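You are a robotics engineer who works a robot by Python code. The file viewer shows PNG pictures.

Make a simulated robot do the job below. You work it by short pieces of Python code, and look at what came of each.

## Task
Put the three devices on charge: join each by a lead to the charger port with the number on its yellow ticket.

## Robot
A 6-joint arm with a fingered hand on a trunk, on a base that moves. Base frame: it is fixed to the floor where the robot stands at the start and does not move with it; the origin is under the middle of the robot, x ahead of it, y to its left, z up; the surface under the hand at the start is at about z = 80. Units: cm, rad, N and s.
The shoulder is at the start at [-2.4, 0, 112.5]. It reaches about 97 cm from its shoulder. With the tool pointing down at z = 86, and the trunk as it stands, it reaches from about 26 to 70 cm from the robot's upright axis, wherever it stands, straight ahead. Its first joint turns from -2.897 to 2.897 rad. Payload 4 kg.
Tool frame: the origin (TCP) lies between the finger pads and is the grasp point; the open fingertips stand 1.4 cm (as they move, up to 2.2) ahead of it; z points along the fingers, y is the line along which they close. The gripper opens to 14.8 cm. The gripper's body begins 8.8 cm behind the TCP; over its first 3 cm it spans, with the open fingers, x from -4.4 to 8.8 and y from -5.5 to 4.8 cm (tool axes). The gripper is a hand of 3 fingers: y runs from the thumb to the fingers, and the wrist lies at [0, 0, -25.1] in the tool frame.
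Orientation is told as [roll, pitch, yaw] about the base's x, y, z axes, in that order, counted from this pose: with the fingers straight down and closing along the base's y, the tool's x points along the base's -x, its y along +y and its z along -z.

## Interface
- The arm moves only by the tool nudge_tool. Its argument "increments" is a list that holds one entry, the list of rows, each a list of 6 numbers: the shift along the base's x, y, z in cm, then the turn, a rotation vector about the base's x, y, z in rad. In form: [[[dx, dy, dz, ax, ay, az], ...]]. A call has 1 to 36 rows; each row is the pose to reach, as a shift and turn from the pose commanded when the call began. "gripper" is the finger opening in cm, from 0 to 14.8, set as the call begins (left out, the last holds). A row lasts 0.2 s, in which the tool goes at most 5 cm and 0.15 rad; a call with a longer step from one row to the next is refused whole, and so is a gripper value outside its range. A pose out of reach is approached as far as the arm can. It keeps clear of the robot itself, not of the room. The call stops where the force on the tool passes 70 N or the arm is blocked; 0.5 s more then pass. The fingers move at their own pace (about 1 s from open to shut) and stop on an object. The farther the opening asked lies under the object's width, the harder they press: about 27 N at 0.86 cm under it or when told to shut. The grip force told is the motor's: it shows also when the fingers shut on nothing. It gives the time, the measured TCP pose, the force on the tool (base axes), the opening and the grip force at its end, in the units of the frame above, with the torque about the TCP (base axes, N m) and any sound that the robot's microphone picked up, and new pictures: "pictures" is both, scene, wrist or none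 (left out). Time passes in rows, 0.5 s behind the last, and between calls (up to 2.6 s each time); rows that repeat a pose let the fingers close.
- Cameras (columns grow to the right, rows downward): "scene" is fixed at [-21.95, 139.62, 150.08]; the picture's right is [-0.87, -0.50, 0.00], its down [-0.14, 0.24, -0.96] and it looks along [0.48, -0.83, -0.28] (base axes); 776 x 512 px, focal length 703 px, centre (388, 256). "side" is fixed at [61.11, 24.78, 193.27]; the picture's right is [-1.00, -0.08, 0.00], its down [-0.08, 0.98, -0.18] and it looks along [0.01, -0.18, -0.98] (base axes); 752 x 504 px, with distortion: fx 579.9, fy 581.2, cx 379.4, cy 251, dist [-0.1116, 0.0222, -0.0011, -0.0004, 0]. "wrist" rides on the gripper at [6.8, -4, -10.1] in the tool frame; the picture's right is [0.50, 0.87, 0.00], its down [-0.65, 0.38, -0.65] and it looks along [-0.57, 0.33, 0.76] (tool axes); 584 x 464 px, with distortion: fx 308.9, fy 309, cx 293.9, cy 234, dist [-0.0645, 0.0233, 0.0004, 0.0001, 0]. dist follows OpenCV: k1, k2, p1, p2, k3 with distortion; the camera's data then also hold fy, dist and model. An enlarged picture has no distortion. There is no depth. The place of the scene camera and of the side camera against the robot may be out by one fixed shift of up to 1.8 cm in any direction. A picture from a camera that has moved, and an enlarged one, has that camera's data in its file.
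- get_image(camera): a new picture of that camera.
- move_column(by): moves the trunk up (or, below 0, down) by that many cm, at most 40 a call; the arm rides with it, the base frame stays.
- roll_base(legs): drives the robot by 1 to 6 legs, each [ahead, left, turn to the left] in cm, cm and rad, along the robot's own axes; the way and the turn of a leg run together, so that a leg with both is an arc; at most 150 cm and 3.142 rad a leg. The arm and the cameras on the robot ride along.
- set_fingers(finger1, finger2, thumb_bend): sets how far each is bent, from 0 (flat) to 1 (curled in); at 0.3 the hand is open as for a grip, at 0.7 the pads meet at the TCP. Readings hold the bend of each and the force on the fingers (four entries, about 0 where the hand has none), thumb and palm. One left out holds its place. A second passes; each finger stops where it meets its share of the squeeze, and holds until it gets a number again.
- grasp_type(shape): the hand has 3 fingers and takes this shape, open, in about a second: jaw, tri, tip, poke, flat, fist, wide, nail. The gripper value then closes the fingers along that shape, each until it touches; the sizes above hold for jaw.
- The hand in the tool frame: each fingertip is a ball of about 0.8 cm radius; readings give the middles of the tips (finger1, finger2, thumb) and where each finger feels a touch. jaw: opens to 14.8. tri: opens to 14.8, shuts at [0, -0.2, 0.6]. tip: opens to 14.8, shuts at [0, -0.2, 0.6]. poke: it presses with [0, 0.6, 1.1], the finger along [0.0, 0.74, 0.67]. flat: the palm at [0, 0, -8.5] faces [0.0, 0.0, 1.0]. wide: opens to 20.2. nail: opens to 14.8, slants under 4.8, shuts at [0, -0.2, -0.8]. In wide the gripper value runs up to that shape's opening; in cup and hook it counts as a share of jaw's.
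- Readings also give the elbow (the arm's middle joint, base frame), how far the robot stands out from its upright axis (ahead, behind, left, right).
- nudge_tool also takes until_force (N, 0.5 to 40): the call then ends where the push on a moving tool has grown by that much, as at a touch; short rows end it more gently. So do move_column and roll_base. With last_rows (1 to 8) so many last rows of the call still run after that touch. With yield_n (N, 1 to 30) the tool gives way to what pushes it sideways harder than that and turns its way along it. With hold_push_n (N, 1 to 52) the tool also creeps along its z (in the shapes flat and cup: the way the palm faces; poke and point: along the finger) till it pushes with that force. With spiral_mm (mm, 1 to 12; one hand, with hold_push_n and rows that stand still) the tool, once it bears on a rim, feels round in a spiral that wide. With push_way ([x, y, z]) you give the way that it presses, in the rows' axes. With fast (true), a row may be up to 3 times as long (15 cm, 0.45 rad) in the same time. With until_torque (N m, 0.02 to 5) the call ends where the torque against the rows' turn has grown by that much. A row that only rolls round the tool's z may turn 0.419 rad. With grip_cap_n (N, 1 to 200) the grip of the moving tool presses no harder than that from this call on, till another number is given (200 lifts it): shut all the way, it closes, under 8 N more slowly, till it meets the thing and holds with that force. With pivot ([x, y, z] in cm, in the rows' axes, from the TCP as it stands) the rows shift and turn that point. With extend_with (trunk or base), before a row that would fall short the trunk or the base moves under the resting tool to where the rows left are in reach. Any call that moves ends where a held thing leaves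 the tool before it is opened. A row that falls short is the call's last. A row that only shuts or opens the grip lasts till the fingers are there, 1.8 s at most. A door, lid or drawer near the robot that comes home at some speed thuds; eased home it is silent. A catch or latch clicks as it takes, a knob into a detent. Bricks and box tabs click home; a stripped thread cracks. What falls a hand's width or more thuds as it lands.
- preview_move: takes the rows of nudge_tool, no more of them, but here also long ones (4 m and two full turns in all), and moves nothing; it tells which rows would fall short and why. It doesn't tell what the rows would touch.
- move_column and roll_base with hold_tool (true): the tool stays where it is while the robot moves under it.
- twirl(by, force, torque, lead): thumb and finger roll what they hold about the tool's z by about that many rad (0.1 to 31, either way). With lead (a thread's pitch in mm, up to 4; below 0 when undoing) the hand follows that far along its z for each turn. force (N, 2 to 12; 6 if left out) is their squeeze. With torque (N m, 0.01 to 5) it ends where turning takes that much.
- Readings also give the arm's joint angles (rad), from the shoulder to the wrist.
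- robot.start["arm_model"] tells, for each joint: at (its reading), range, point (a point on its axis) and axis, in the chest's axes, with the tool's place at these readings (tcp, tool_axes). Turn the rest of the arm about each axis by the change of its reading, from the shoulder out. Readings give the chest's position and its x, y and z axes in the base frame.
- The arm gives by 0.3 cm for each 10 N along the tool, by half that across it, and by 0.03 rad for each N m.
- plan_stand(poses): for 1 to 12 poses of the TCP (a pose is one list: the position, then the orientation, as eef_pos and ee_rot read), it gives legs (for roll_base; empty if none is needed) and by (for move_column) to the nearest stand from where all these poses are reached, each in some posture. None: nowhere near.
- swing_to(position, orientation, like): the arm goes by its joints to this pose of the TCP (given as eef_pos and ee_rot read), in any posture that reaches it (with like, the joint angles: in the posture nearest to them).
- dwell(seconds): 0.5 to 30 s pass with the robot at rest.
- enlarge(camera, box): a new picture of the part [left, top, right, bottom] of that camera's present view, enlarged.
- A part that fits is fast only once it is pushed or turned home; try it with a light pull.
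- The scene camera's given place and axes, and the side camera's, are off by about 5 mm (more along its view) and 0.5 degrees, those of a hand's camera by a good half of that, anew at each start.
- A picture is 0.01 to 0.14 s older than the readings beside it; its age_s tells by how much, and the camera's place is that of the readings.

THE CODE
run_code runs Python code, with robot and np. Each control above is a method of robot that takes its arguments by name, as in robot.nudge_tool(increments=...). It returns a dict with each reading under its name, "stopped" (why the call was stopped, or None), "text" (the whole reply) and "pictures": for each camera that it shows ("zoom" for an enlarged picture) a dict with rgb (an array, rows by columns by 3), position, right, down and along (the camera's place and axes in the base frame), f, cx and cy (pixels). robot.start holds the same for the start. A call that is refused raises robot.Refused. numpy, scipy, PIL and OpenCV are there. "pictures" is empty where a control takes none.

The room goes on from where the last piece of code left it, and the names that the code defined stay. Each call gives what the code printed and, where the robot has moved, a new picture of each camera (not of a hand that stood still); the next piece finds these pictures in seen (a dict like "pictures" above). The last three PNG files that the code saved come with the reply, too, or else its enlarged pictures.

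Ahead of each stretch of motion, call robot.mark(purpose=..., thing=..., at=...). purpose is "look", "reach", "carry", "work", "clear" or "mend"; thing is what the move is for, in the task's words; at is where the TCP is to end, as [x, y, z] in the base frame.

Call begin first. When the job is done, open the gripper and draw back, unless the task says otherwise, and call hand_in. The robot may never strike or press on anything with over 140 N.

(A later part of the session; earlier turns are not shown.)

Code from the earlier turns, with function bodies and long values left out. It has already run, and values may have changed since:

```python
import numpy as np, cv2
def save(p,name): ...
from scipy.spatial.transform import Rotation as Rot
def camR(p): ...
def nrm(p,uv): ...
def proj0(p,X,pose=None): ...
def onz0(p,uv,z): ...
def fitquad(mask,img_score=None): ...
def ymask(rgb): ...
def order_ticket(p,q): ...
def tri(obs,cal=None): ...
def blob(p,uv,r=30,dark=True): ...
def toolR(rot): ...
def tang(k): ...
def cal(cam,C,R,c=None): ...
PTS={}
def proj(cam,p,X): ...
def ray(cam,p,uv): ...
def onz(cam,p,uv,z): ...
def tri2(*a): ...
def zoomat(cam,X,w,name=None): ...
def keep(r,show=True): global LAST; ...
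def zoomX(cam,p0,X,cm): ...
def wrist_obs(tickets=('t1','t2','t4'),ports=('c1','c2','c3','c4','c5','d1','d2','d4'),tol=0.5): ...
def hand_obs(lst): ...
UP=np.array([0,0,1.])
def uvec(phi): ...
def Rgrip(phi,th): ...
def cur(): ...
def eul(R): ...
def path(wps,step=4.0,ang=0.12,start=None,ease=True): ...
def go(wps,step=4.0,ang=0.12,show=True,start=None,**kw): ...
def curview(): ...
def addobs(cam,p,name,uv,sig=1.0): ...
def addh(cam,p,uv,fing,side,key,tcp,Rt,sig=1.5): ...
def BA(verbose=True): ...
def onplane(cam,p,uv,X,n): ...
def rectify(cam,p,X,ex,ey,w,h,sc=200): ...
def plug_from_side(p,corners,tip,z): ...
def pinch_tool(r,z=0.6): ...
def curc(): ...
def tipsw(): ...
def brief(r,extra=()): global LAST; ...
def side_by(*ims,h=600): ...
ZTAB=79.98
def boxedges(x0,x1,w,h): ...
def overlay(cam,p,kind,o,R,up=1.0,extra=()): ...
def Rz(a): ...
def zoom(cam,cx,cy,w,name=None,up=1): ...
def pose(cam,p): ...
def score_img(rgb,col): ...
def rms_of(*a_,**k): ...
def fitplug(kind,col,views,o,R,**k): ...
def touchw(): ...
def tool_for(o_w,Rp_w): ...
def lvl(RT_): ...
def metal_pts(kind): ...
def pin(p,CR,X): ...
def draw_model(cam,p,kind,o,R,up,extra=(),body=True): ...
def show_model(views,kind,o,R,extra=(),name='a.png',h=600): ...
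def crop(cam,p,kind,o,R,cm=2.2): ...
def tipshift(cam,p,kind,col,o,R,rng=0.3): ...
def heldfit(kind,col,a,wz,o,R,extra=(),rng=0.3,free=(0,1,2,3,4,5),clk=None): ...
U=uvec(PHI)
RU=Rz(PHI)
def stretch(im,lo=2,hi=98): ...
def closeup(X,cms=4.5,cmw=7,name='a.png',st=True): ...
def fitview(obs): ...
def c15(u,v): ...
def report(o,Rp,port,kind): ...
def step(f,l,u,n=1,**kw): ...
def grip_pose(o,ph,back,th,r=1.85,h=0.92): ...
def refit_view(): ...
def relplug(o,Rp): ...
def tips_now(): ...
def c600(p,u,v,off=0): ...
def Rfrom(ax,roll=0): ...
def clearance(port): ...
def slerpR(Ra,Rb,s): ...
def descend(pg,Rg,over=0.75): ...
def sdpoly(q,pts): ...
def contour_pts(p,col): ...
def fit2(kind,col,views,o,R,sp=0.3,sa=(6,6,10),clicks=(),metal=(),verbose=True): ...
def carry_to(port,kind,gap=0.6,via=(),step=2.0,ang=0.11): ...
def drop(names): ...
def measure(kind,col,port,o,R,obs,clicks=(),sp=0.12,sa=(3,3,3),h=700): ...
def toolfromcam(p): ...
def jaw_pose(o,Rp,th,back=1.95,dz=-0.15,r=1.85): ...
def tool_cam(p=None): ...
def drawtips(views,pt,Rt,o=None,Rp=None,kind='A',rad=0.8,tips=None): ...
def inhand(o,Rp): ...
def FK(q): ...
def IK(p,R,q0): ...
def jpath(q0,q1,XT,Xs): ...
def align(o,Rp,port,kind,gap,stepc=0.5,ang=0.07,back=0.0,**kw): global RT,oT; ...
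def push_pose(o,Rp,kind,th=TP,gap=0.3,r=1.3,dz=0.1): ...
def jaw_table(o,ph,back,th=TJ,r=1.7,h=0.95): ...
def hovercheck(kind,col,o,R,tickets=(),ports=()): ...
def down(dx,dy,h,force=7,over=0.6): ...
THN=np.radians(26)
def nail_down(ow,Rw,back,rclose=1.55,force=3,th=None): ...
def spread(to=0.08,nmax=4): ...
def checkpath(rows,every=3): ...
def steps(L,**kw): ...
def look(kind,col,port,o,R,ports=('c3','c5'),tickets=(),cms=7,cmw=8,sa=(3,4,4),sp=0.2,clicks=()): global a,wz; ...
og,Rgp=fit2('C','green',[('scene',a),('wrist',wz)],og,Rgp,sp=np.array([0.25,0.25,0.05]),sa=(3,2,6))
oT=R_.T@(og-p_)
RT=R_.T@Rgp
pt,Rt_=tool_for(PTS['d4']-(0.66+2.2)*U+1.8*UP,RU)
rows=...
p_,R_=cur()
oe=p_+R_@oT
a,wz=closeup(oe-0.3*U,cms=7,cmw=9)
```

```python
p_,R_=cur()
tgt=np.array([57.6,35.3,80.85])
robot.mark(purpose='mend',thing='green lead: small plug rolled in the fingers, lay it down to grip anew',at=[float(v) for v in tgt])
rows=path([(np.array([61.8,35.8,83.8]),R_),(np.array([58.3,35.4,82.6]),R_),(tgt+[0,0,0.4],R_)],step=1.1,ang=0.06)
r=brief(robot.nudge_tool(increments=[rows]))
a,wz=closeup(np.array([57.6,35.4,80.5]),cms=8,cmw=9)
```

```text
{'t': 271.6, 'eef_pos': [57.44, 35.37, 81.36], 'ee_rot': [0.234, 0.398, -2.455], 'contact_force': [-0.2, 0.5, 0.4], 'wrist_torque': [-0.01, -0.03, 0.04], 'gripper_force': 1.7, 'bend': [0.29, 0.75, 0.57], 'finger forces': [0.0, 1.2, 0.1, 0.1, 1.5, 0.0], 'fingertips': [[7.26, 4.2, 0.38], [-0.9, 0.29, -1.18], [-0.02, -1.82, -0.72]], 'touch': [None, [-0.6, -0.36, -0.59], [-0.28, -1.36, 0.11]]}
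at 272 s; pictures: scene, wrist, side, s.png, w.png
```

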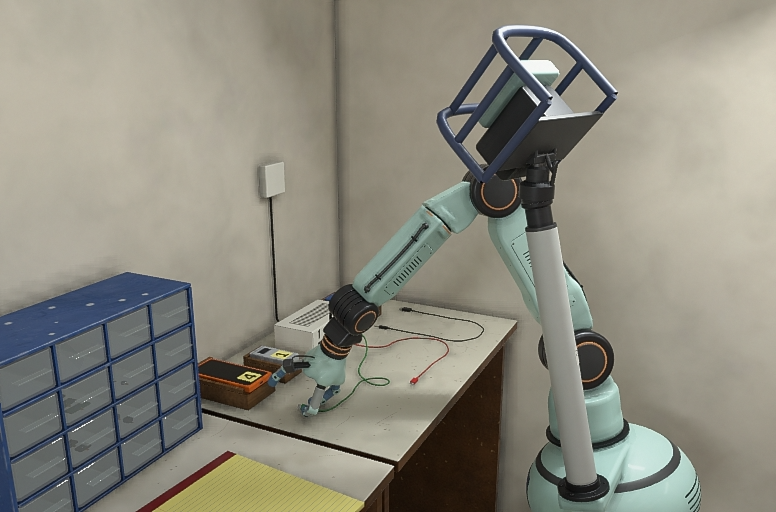

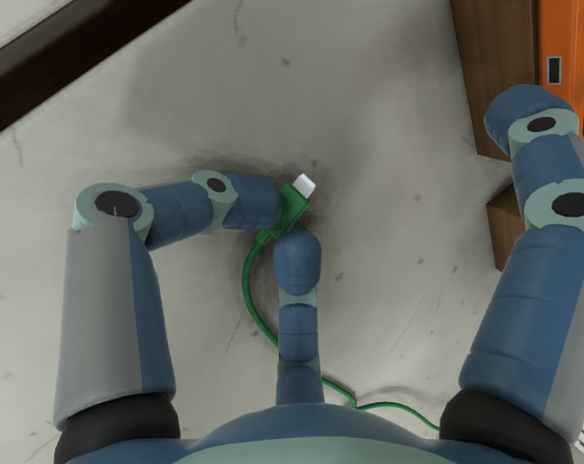

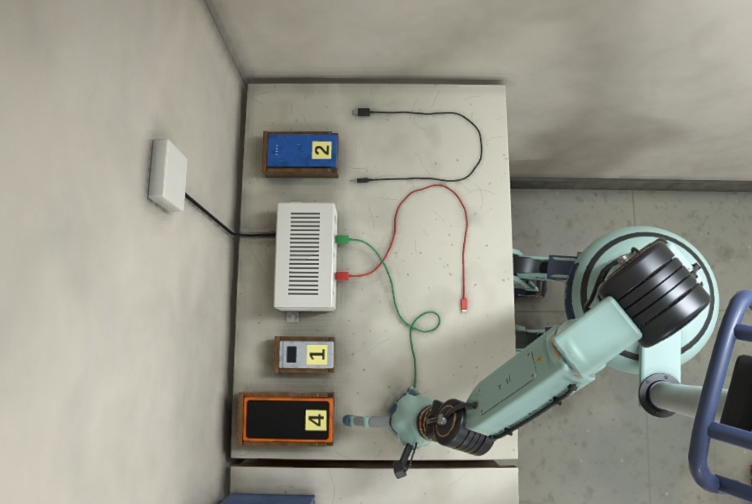

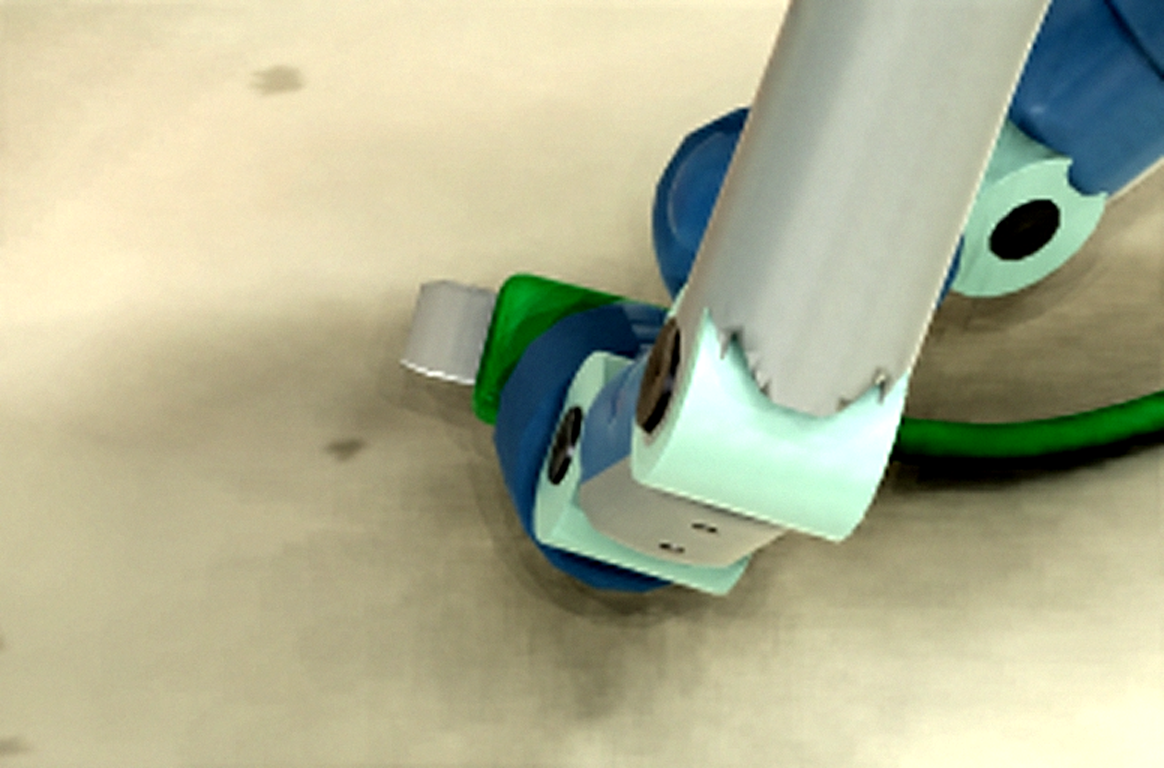

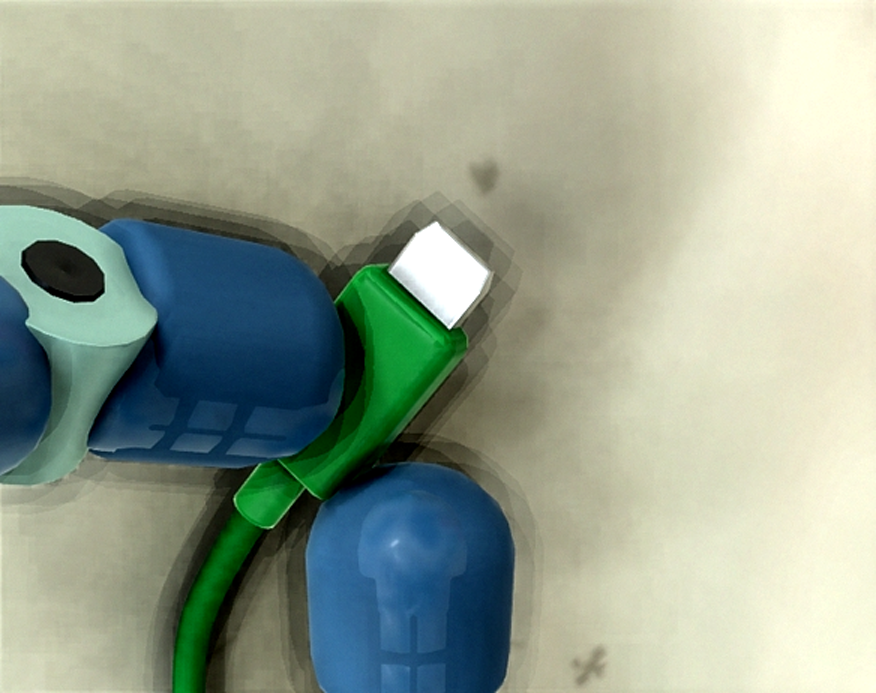

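```python
r=steps([(0,0,-0.3),(0,0,-0.5),(0,0,-0.65),(0,0,-0.78),(0,0,-0.9)],until_force=2.5)
r=brief(robot.nudge_tool(increments=[[[0,0,0,0,0,0],[0,0,0.05,0,0,0],[0,0,0.1,0,0,0],[0,0,0.15,0,0,0],[0,0,0.15,0,0,0]]],gripper=2.5,grip_cap_n=200),('gripper_width',))
a,wz=closeup(np.array([57.6,35.4,80.5]),cms=8,cmw=9)
```

```text
{'t': 272.7, 'eef_pos': [57.44, 35.38, 81.03], 'ee_rot': [0.231, 0.397, -2.457], 'contact_force': [0.8, -0.5, 0.3], 'wrist_torque': [0.01, -0.01, -0.01], 'gripper_force': 1.7, 'bend': [0.29, 0.75, 0.57], 'finger forces': [0.0, 1.6, 0.0, 0.0, 1.9, 0.1], 'fingertips': [[7.26, 4.2, 0.38], [-0.9, 0.29, -1.18], [-0.02, -1.82, -0.72]], 'touch': [None, [-0.58, -0.38, -0.59], [-0.08, -1.33, 0.02]], 'stopped': "stopped in row 3: the force on the tool changed by as much as was asked; the commanded pose now lies on the row's line, as far along as the tool got"}
{'t': 274.2, 'eef_pos': [57.52, 35.24, 81.34], 'ee_rot': [0.229, 0.397, -2.458], 'contact_force': [-0.5, -0.8, 2.9], 'wrist_torque': [0.06, 0.06, 0.04], 'gripper_force': 0.1, 'bend': [0.63, 0.69, 0.49], 'finger forces': [0.0, 0.0, 0.0, 0.0, 3.1, 0.1], 'fingertips': [[2.39, 1.41, -0.8], [-1.76, 0.98, -0.92], [0.01, -3.5, -0.28]], 'touch': [None, None, [-0.52, -3.22, 0.47]], 'gripper_width': 4.2}
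at 275 s; pictures: scene, wrist, side, s.png, w.png
```

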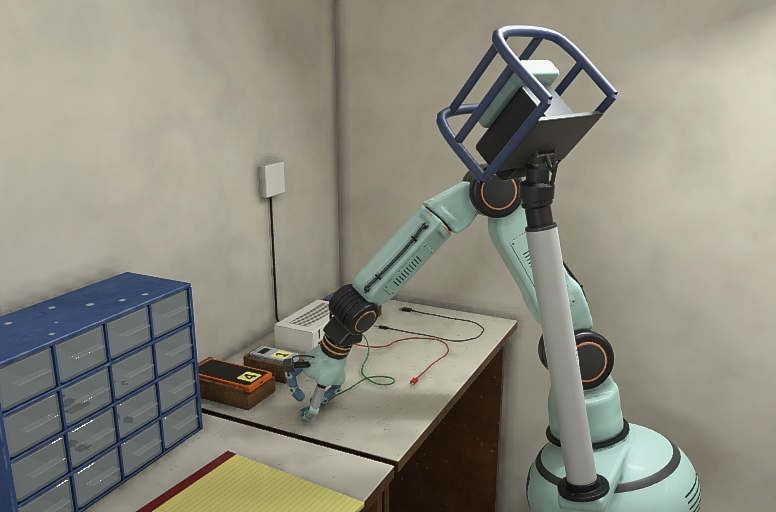

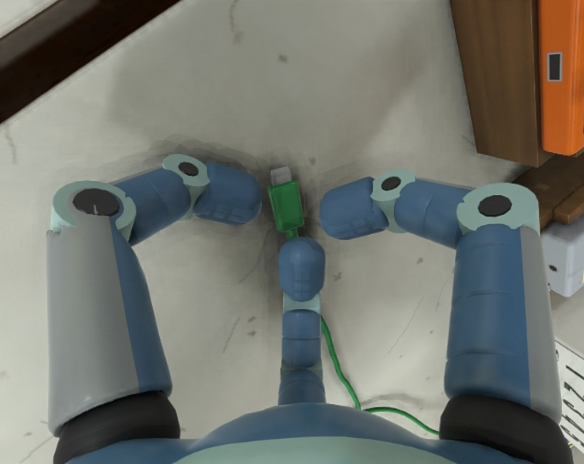

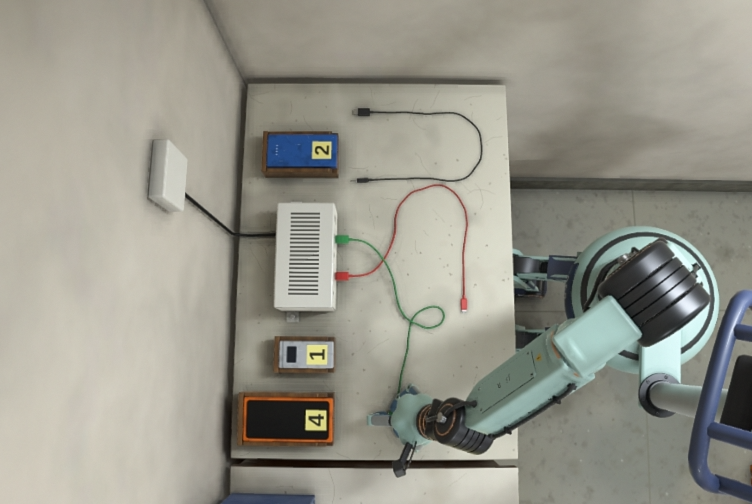

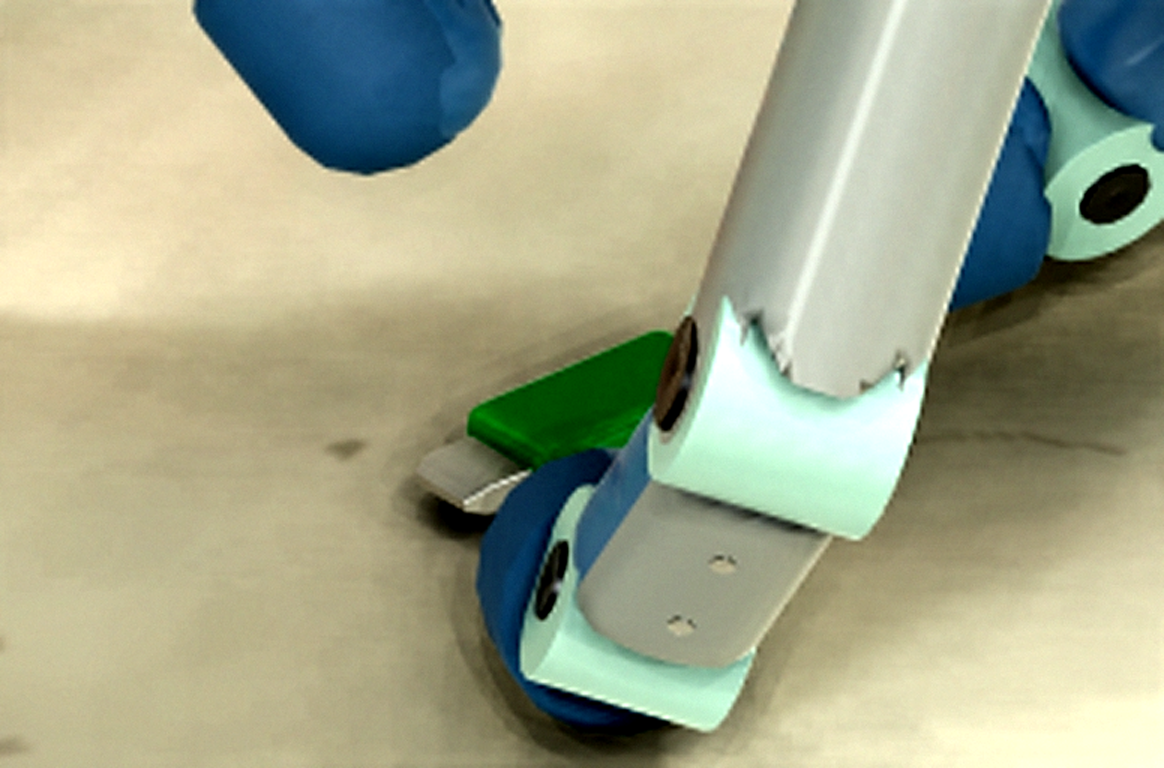

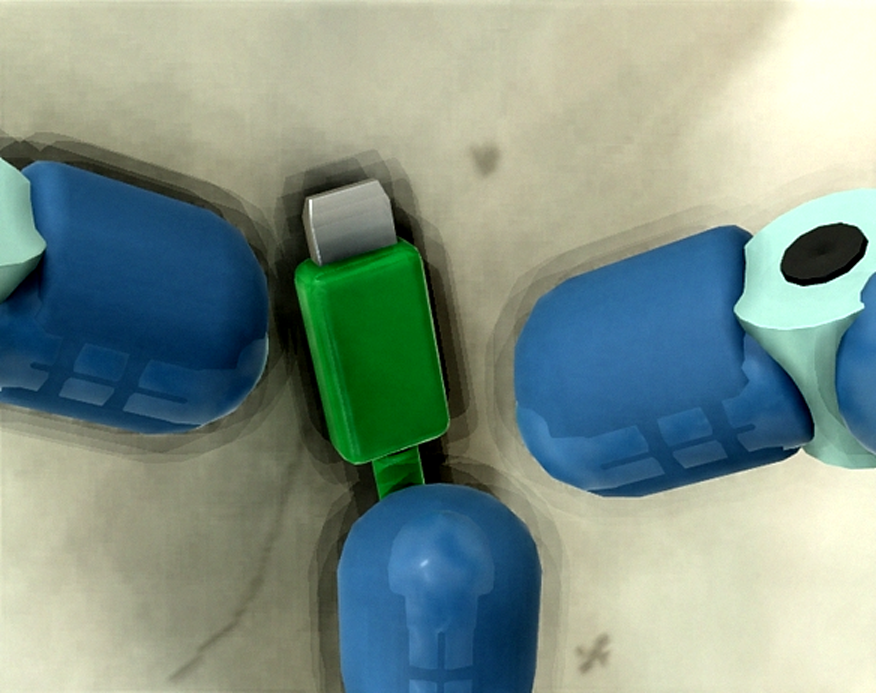

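```python
wrist_obs((),('d4',)); refit_view()
o0=np.array([57.7,36.6,ZTAB+0.33]); 
ogc,Rgc=fit2('C','green',[('scene',a),('wrist',wz)],o0,Rz(np.radians(62)),sp=np.array([0.8,0.8,0.01]),sa=(0.5,0.5,15)); inhand(ogc,Rgc)
show_model([('scene',a),('wrist',wz)],'C',ogc,Rgc,h=600)
ph=Rot.from_matrix(Rgc).as_euler('xyz')[2]
pg,Rg=grip_pose(ogc,ph,1.8,THN,r=2.0,h=0.9)
p_,R_=tool_cam()
rows=path([(p_+[0,0,1.3],slerpR(R_,Rg,0.04)),((p_+pg)/2+[0,0,2.0],slerpR(R_,Rg,0.5)),(pg+[0,0,1.5],Rg)],step=1.2,ang=0.13,start=(p_,R_))
print(len(rows),pg); checkpath(rows)
```

```text
[('d4', array([-0.14,  0.22]), np.float64(1.11))]
view e [ 0.099  0.153  0.05  -0.    -0.     0.001] res [ 0.001 -0.003]
plug o [57.445 36.67  80.324] rpy [-0.2 -0.1 74. ] sd [0.01 0.01 0.01] [0.5 0.5 0.5] n,rms [(77, 0.019), (122, 0.006)] clk []
tips [[-0.48, -2.4, 2.83], [-3.37, 0.16, 1.26], [0.89, 2.33, 0.43]]
touch [[0.45, 2.1, -0.39]]
hand rel [  0.7 -25.9 -67.6]
12 [57.296 36.149 80.581]
wrist [[-0.79, 0.52, 2.22], [-0.53, 0.41, 1.66], [0.04, 0.38, 0.72], [0.41, 0.53, -0.01]] min|q5| 0.3665185495420846 max dq 0.3236116980350112
every row is in reach
fingertips at the last pose, as now bent (base frame): [[57.5, 36.7, 83.8], [57.9, 34.8, 82.9], [54.8, 35.2, 82.4]]
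at 275 s; pictures: scene, wrist, side, a.png
```

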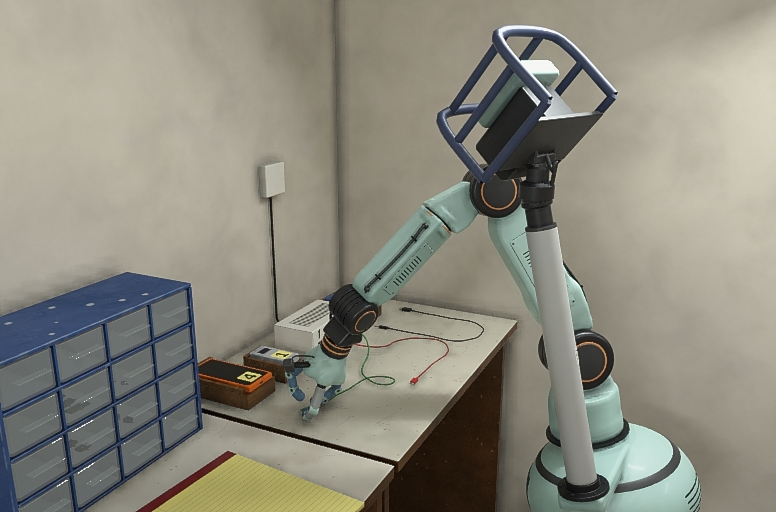

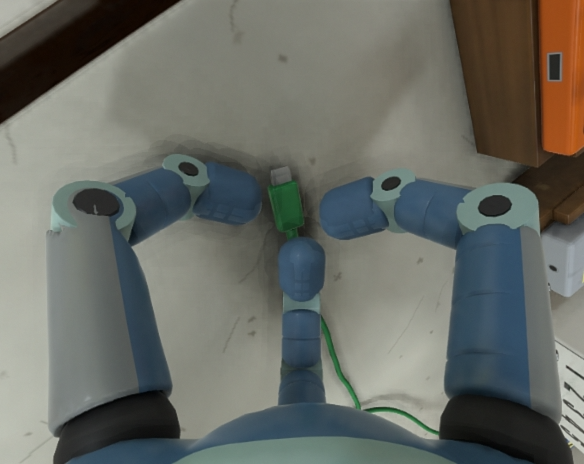

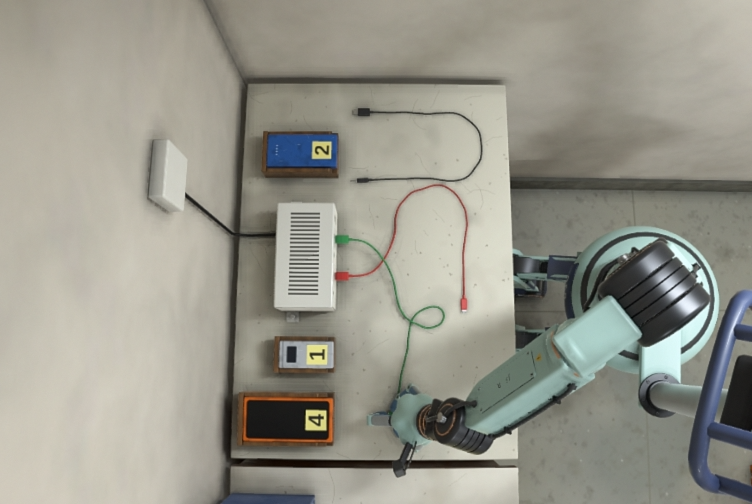

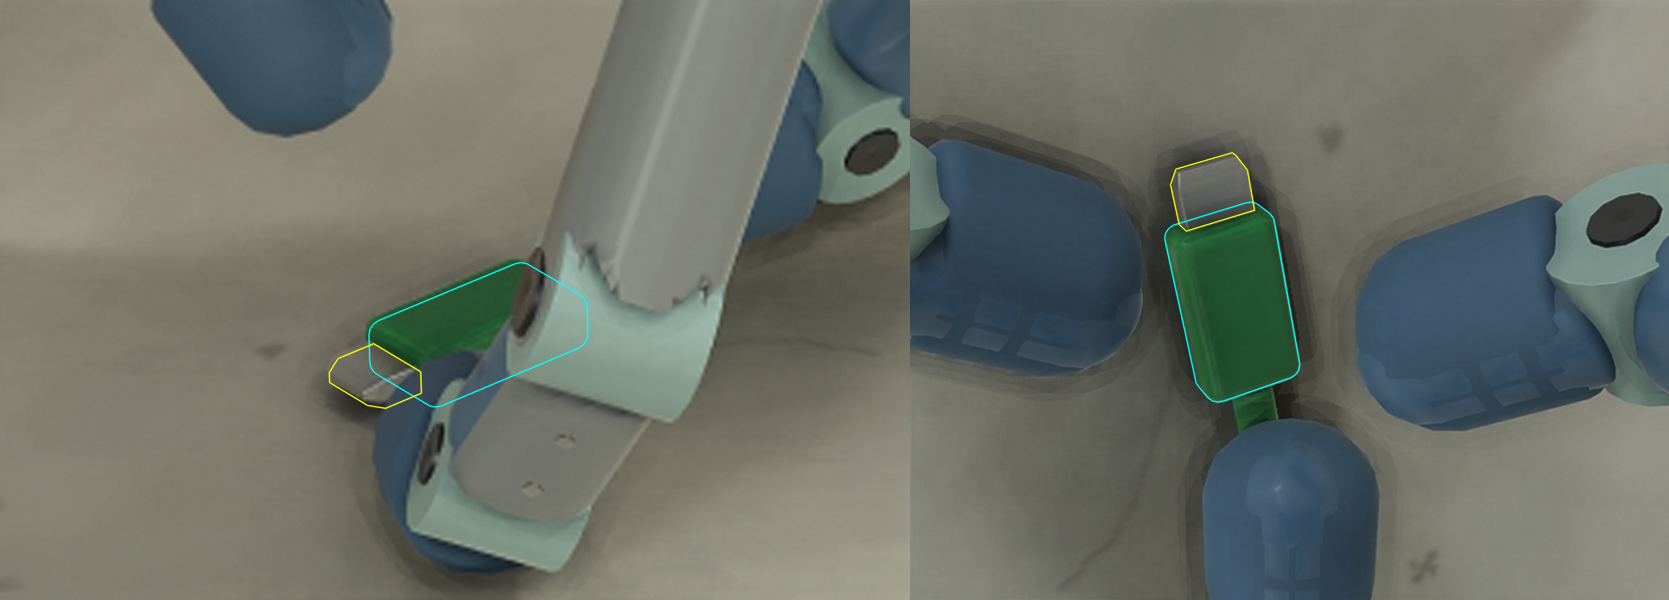

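```python
robot.mark(purpose='mend',thing='green lead: grip its small plug anew',at=[float(v) for v in pg])
rows=path([(p_+[0,0,1.3],slerpR(R_,Rg,0.04)),((p_+pg)/2+[0,0,2.0],slerpR(R_,Rg,0.5)),(pg+[0,0,1.5],Rg)],step=1.2,ang=0.1,start=(p_,R_))
r=brief(robot.nudge_tool(increments=[rows]),('gripper_width',))
a,wz=closeup(ogc-0.8*uvec(ph),cms=8,cmw=8)
ow,Rw=hovercheck('C','green',ogc,Rgc,(),('d4',))
```

```text
{'t': 278.1, 'eef_pos': [57.15, 36.16, 82.04], 'ee_rot': [0.242, 0.392, -1.277], 'contact_force': [-0.1, -0.3, 0.9], 'wrist_torque': [-0.01, 0.0, -0.01], 'gripper_force': 0.1, 'bend': [0.69, 0.68, 0.56], 'finger forces': [0.1, 0.0, 0.1, 0.0, 0.1, 0.0], 'fingertips': [[1.66, 0.97, -0.73], [-1.78, 1.03, -0.82], [0.05, -2.02, -0.78]], 'gripper_width': 2.45}
[('d4', array([-0.19,  0.08]), np.float64(0.71))]
view e [ 0.035  0.171  0.061 -0.    -0.     0.001] res [ 0.003 -0.002]
plug o [57.52  36.794 80.324] rpy [-0.2 -0.1 74.3] sd [0.02 0.01 0.01] [0.3 0.3 0.8] n,rms [(92, 0.008)] clk []
wrist-fixed diff [ 0.14  -0.038 -0.   ]
tips [[0.93, 0.17, 3.26], [-1.76, -1.59, 2.04], [-1.68, 1.97, 2.03]]
hand rel [  0.2 -26.1  -0.3]
at 278 s; pictures: scene, wrist, side, s.png, w.png
```

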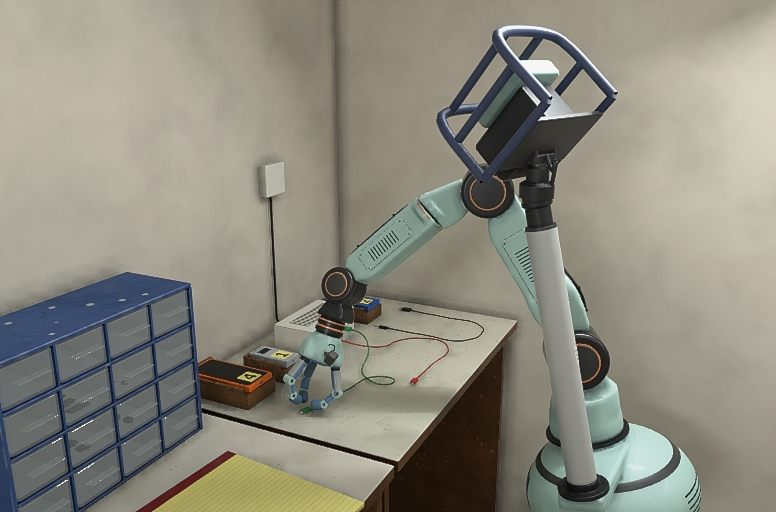

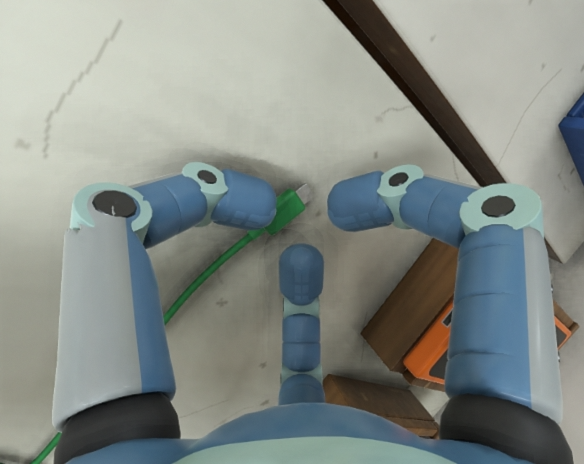

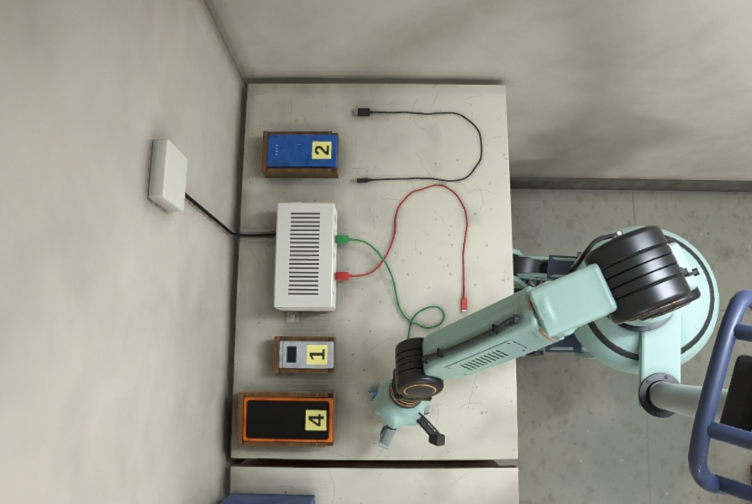

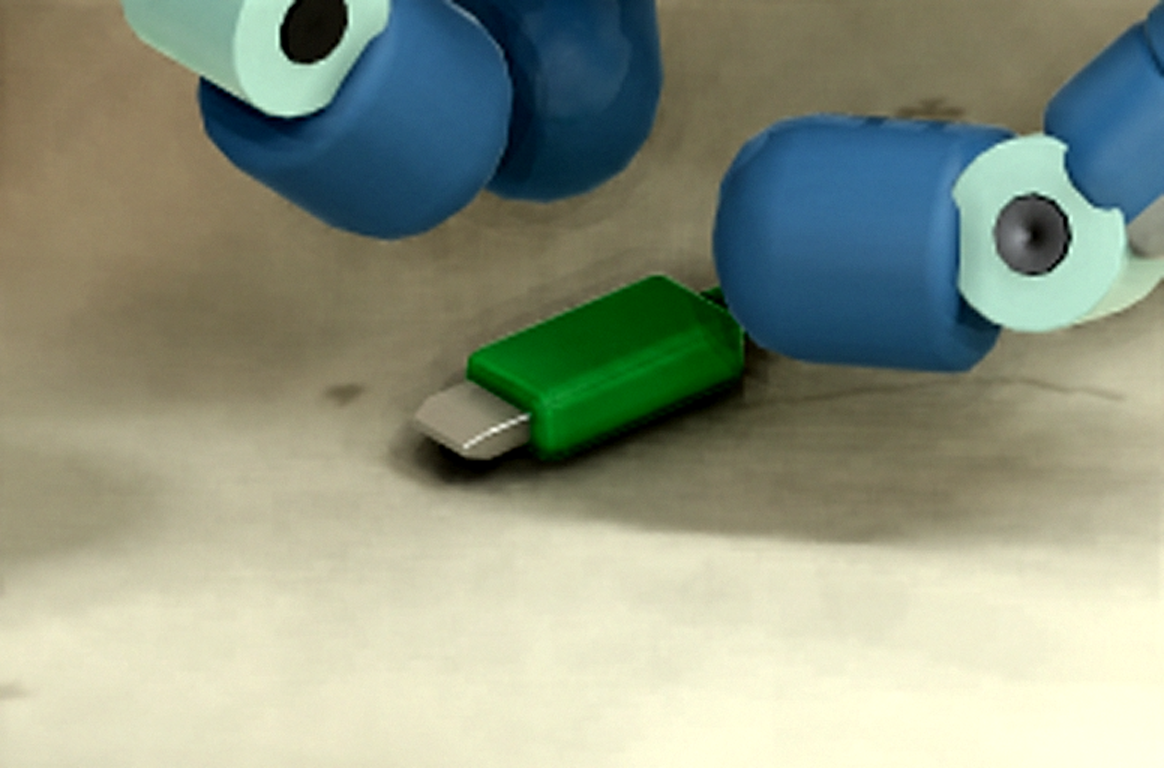

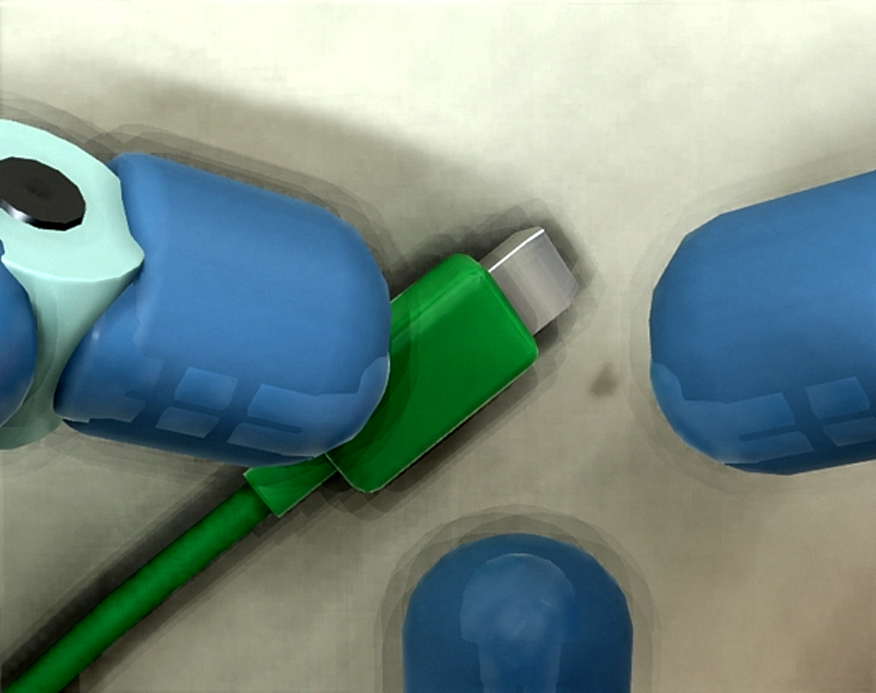

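```python
r=nail_down(ow,Rw,back=1.72,rclose=1.42)
a,wz=closeup(ogc-0.8*uvec(ph),cms=8,cmw=8)
ow2,Rw2=hovercheck('C','green',ogc,Rgc,(),('d4',))
```

```text
{'t': 280.4, 'eef_pos': [57.32, 35.7, 80.61], 'ee_rot': [0.245, 0.387, -1.278], 'contact_force': [0.2, -1.0, 1.6], 'wrist_torque': [0.01, -0.01, 0.03], 'gripper_force': 0.1, 'bend': [0.69, 0.69, 0.57], 'finger forces': [0.0, 0.2, 0.0, 0.0, 0.8, 0.0], 'fingertips': [[1.66, 0.97, -0.73], [-1.77, 1.03, -0.83], [0.05, -1.96, -0.8]], 'touch': [None, None, [-0.43, -2.29, -0.08]], 'stopped': "stopped in row 9: the force on the tool changed by as much as was asked; the commanded pose now lies on the row's line, as far along as the tool got"}
[('d4', 'no')]
no points in this view
plug o [57.54  36.498 80.324] rpy [-0.2 -0.1 74.2] sd [0.02 0.01 0.01] [0.3 0.3 1. ] n,rms [(88, 0.005)] clk []
wrist-fixed diff [-0.139 -0.138 -0.   ]
tips [[0.58, -0.17, 1.7], [-2.11, -1.93, 0.51], [-2.01, 1.57, 0.51]]
touch [[-2.22, 1.61, -0.39]]
hand rel [ -0.2 -26.   -0.2]
at 280 s; pictures: scene, wrist, side, s.png, w.png
```

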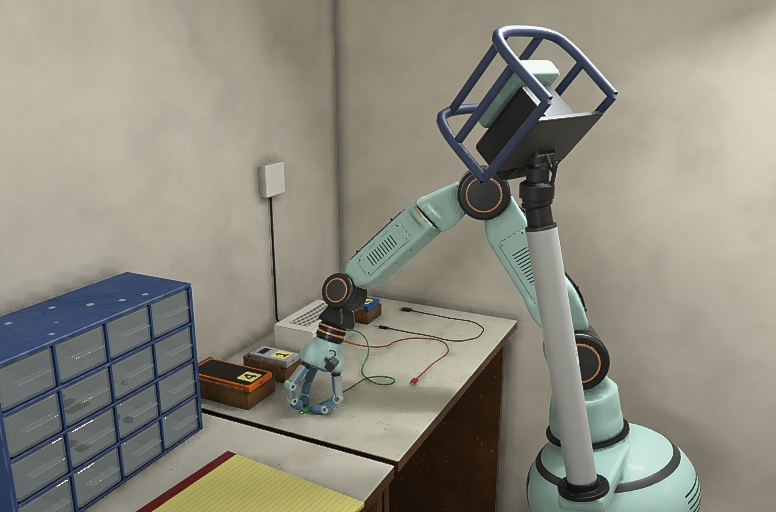

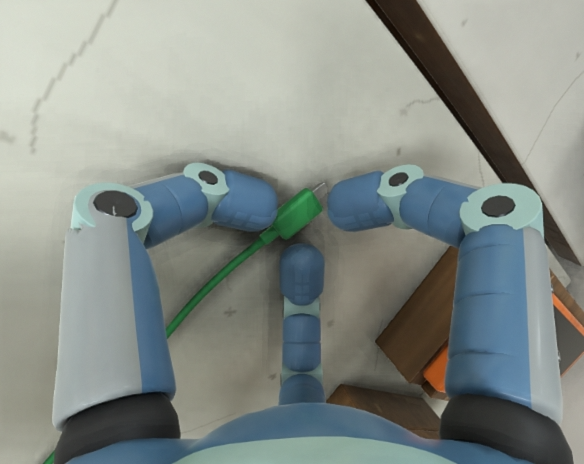

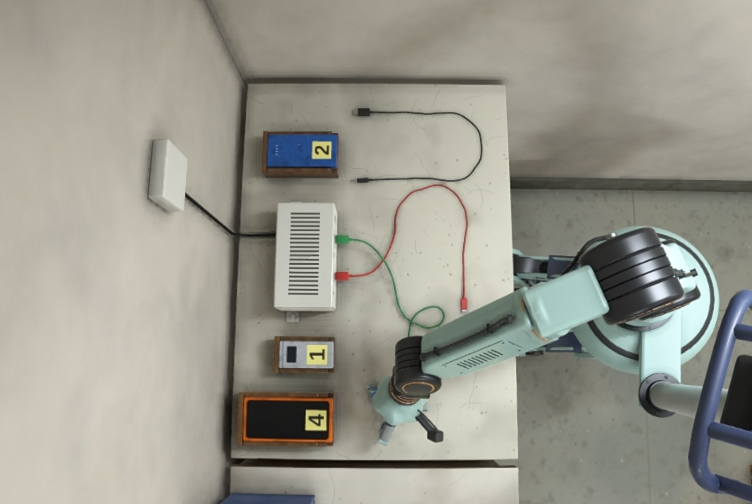

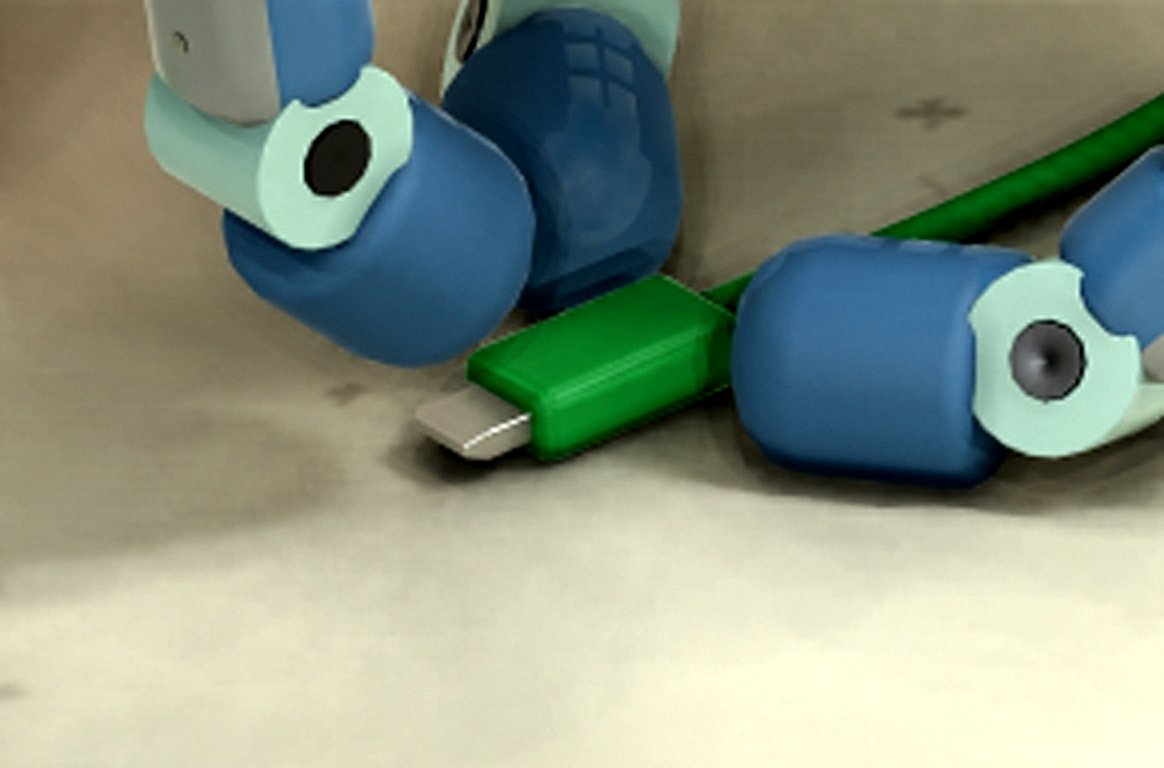

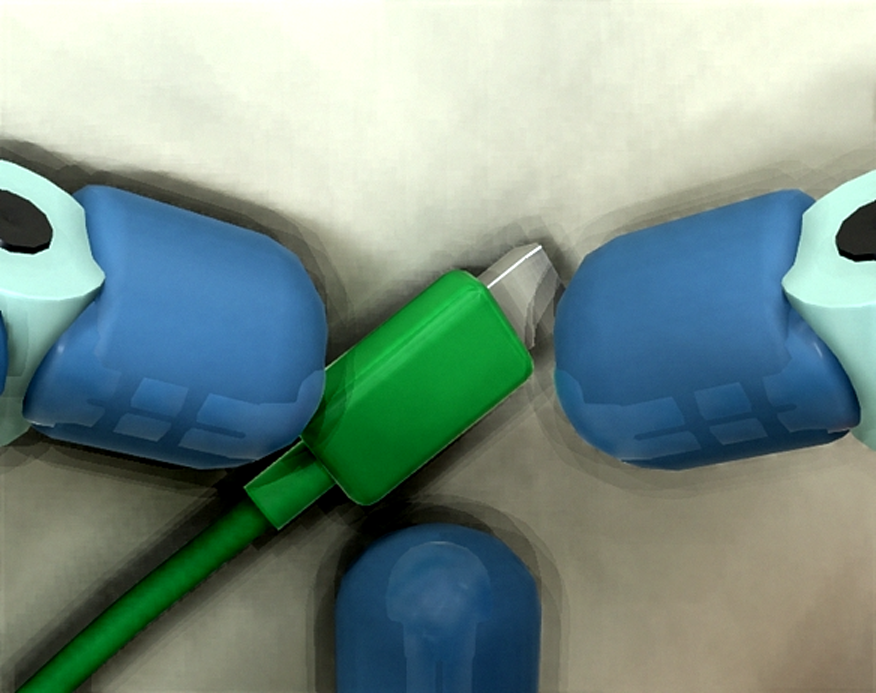

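```python
d=0.1*uvec(ph)+0.15*uvec(ph+np.pi/2)
r=brief(robot.nudge_tool(increments=[[list(d)+[0,0,0]]*5],gripper=0.85,grip_cap_n=7,hold_push_n=4,push_way=[0,0,-1]),('gripper_width',))
a,wz=closeup(ogc-0.8*uvec(ph),cms=7,cmw=7)
og,Rgp=fit2('C','green',[('scene',a),('wrist',wz)],ogc,Rgc,sp=0.25,sa=(8,8,8)); inhand(og,Rgp)
```

```text
{'t': 281.9, 'eef_pos': [57.37, 35.86, 80.41], 'ee_rot': [0.245, 0.387, -1.28], 'contact_force': [0.0, 1.1, 6.2], 'mean force': [-0.1, 0.61, 2.23], 'wrist_torque': [-0.03, 0.02, -0.03], 'gripper_force': 7.0, 'bend': [0.74, 0.72, 0.59], 'finger forces': [0.1, 5.1, 0.0, 0.1, 7.5, 0.0], 'fingertips': [[1.0, 0.67, -0.99], [-1.23, 0.92, -0.9], [-0.03, -1.51, -0.93]], 'touch': [None, [-1.2, 0.43, -0.31], [-0.52, -1.26, -0.21]], 'gripper_width': 1.49}
plug o [57.386 36.743 80.296] rpy [ 2.5  3.4 77. ] sd [0.03 0.05 0.07] [7.2 3.3 3.5] n,rms [(39, 0.009), (32, 0.008)] clk []
tips [[-0.26, -0.09, 1.43], [-1.87, -1.38, 0.53], [-1.88, 1.33, 0.34]]
touch [[-1.74, -0.97, -0.12], [-1.82, 0.82, -0.41]]
hand rel [ -3.  -29.5  -1.7]
at 282 s; pictures: scene, wrist, side, s.png, w.png
```

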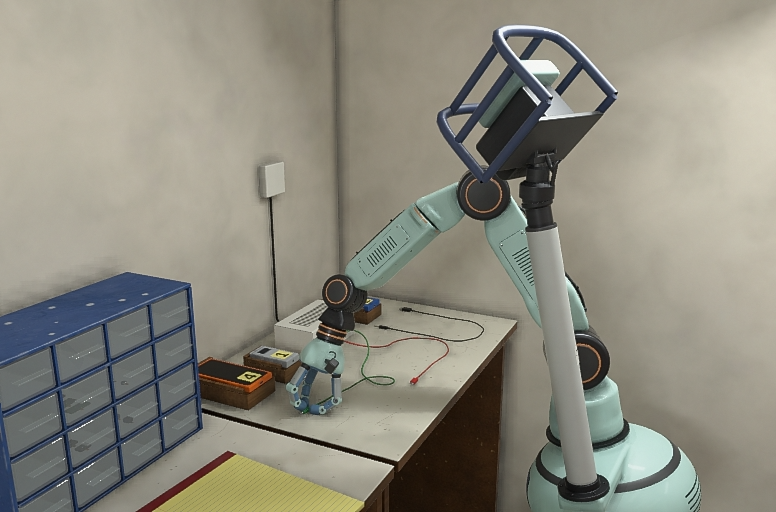

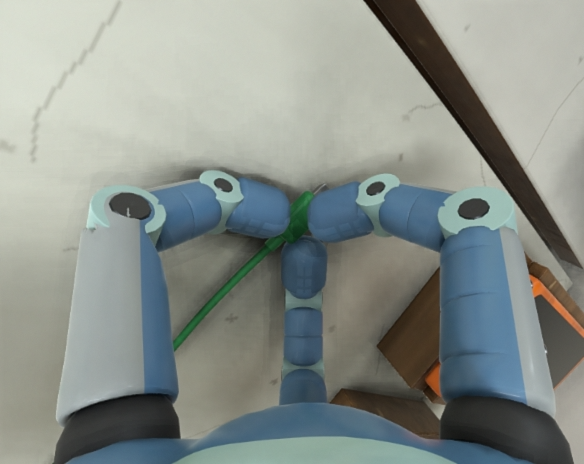

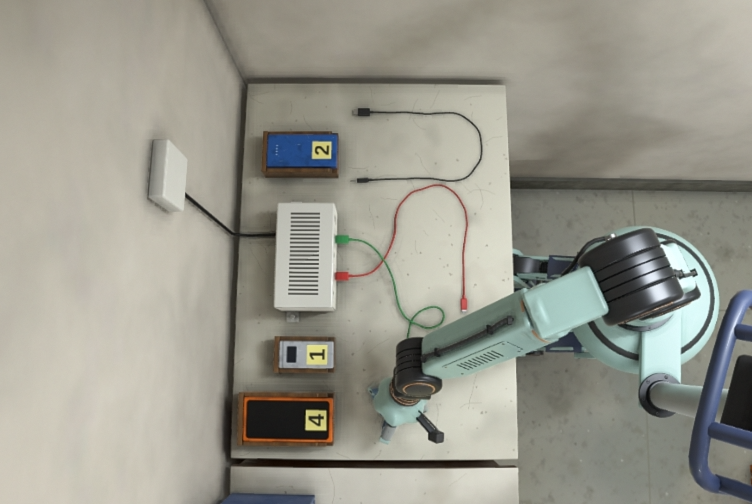

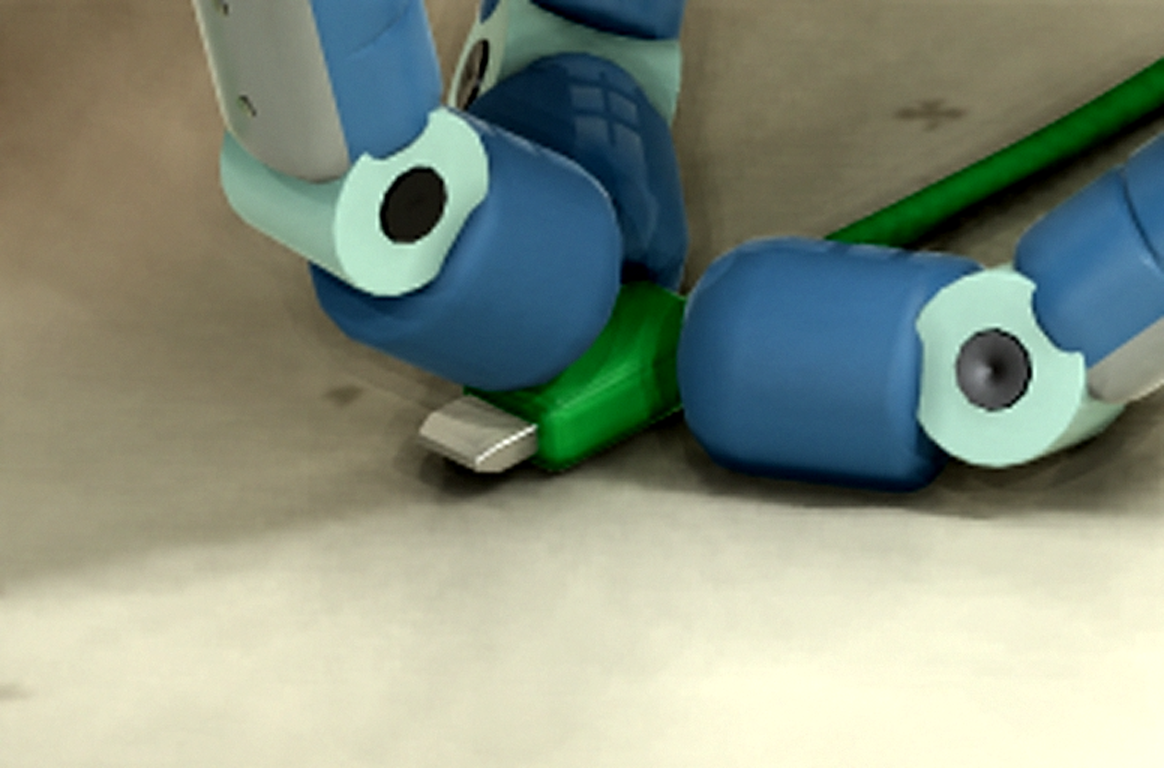

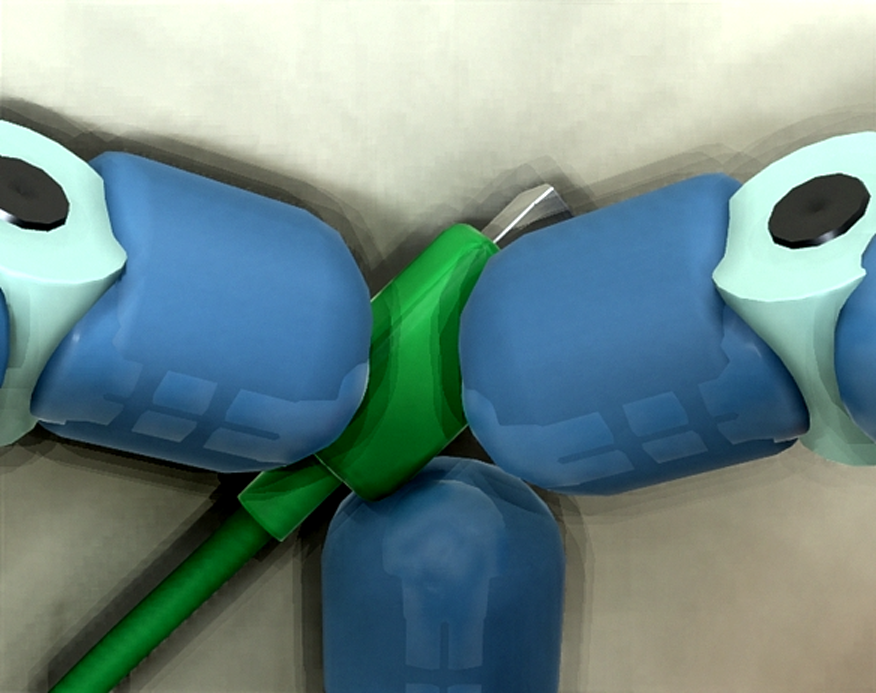

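```python
robot.mark(purpose='carry',thing='green lead: small plug to the orange device with ticket 4',at=[67.0,36.3,84.3])
r=steps([(0,0,0.3),(0,0,0.8),(0,0,1.4),(0,0,1.8)])
a,wz=closeup(ogc-0.8*uvec(ph)+1.6*UP,cms=7,cmw=7)
og,Rgp=fit2('C','green',[('scene',a),('wrist',wz)],og+1.7*UP,Rgp,sp=0.25,sa=(8,8,8)); inhand(og,Rgp)
show_model([('scene',a),('wrist',wz)],'C',og,Rgp,h=600)
```

```text
{'t': 283.1, 'eef_pos': [57.15, 35.9, 82.13], 'ee_rot': [0.245, 0.387, -1.278], 'contact_force': [-0.6, 0.8, 0.5], 'wrist_torque': [0.01, -0.01, 0.0], 'gripper_force': 3.3, 'bend': [0.74, 0.71, 0.59], 'finger forces': [0.0, 2.5, 0.1, 0.1, 2.6, 0.1], 'fingertips': [[1.0, 0.67, -0.99], [-1.27, 0.73, -0.74], [0.03, -1.54, -0.73]], 'touch': [None, [-1.14, 0.12, -0.3], [-0.52, -1.0, -0.15]]}
plug o [57.335 36.836 81.849] rpy [ 5.2  2.2 73.2] sd [0.04 0.04 0.05] [4.2 2.  2.6] n,rms [(55, 0.014), (44, 0.022)] clk []
tips [[-0.25, 0.03, 1.52], [-1.82, -1.28, 0.51], [-1.85, 1.32, 0.24]]
touch [[-1.78, -0.74, -0.03], [-1.75, 0.52, -0.29]]
hand rel [ -6.3 -28.1   3.7]
at 283 s; pictures: scene, wrist, side, s.png, w.png, a.png
```

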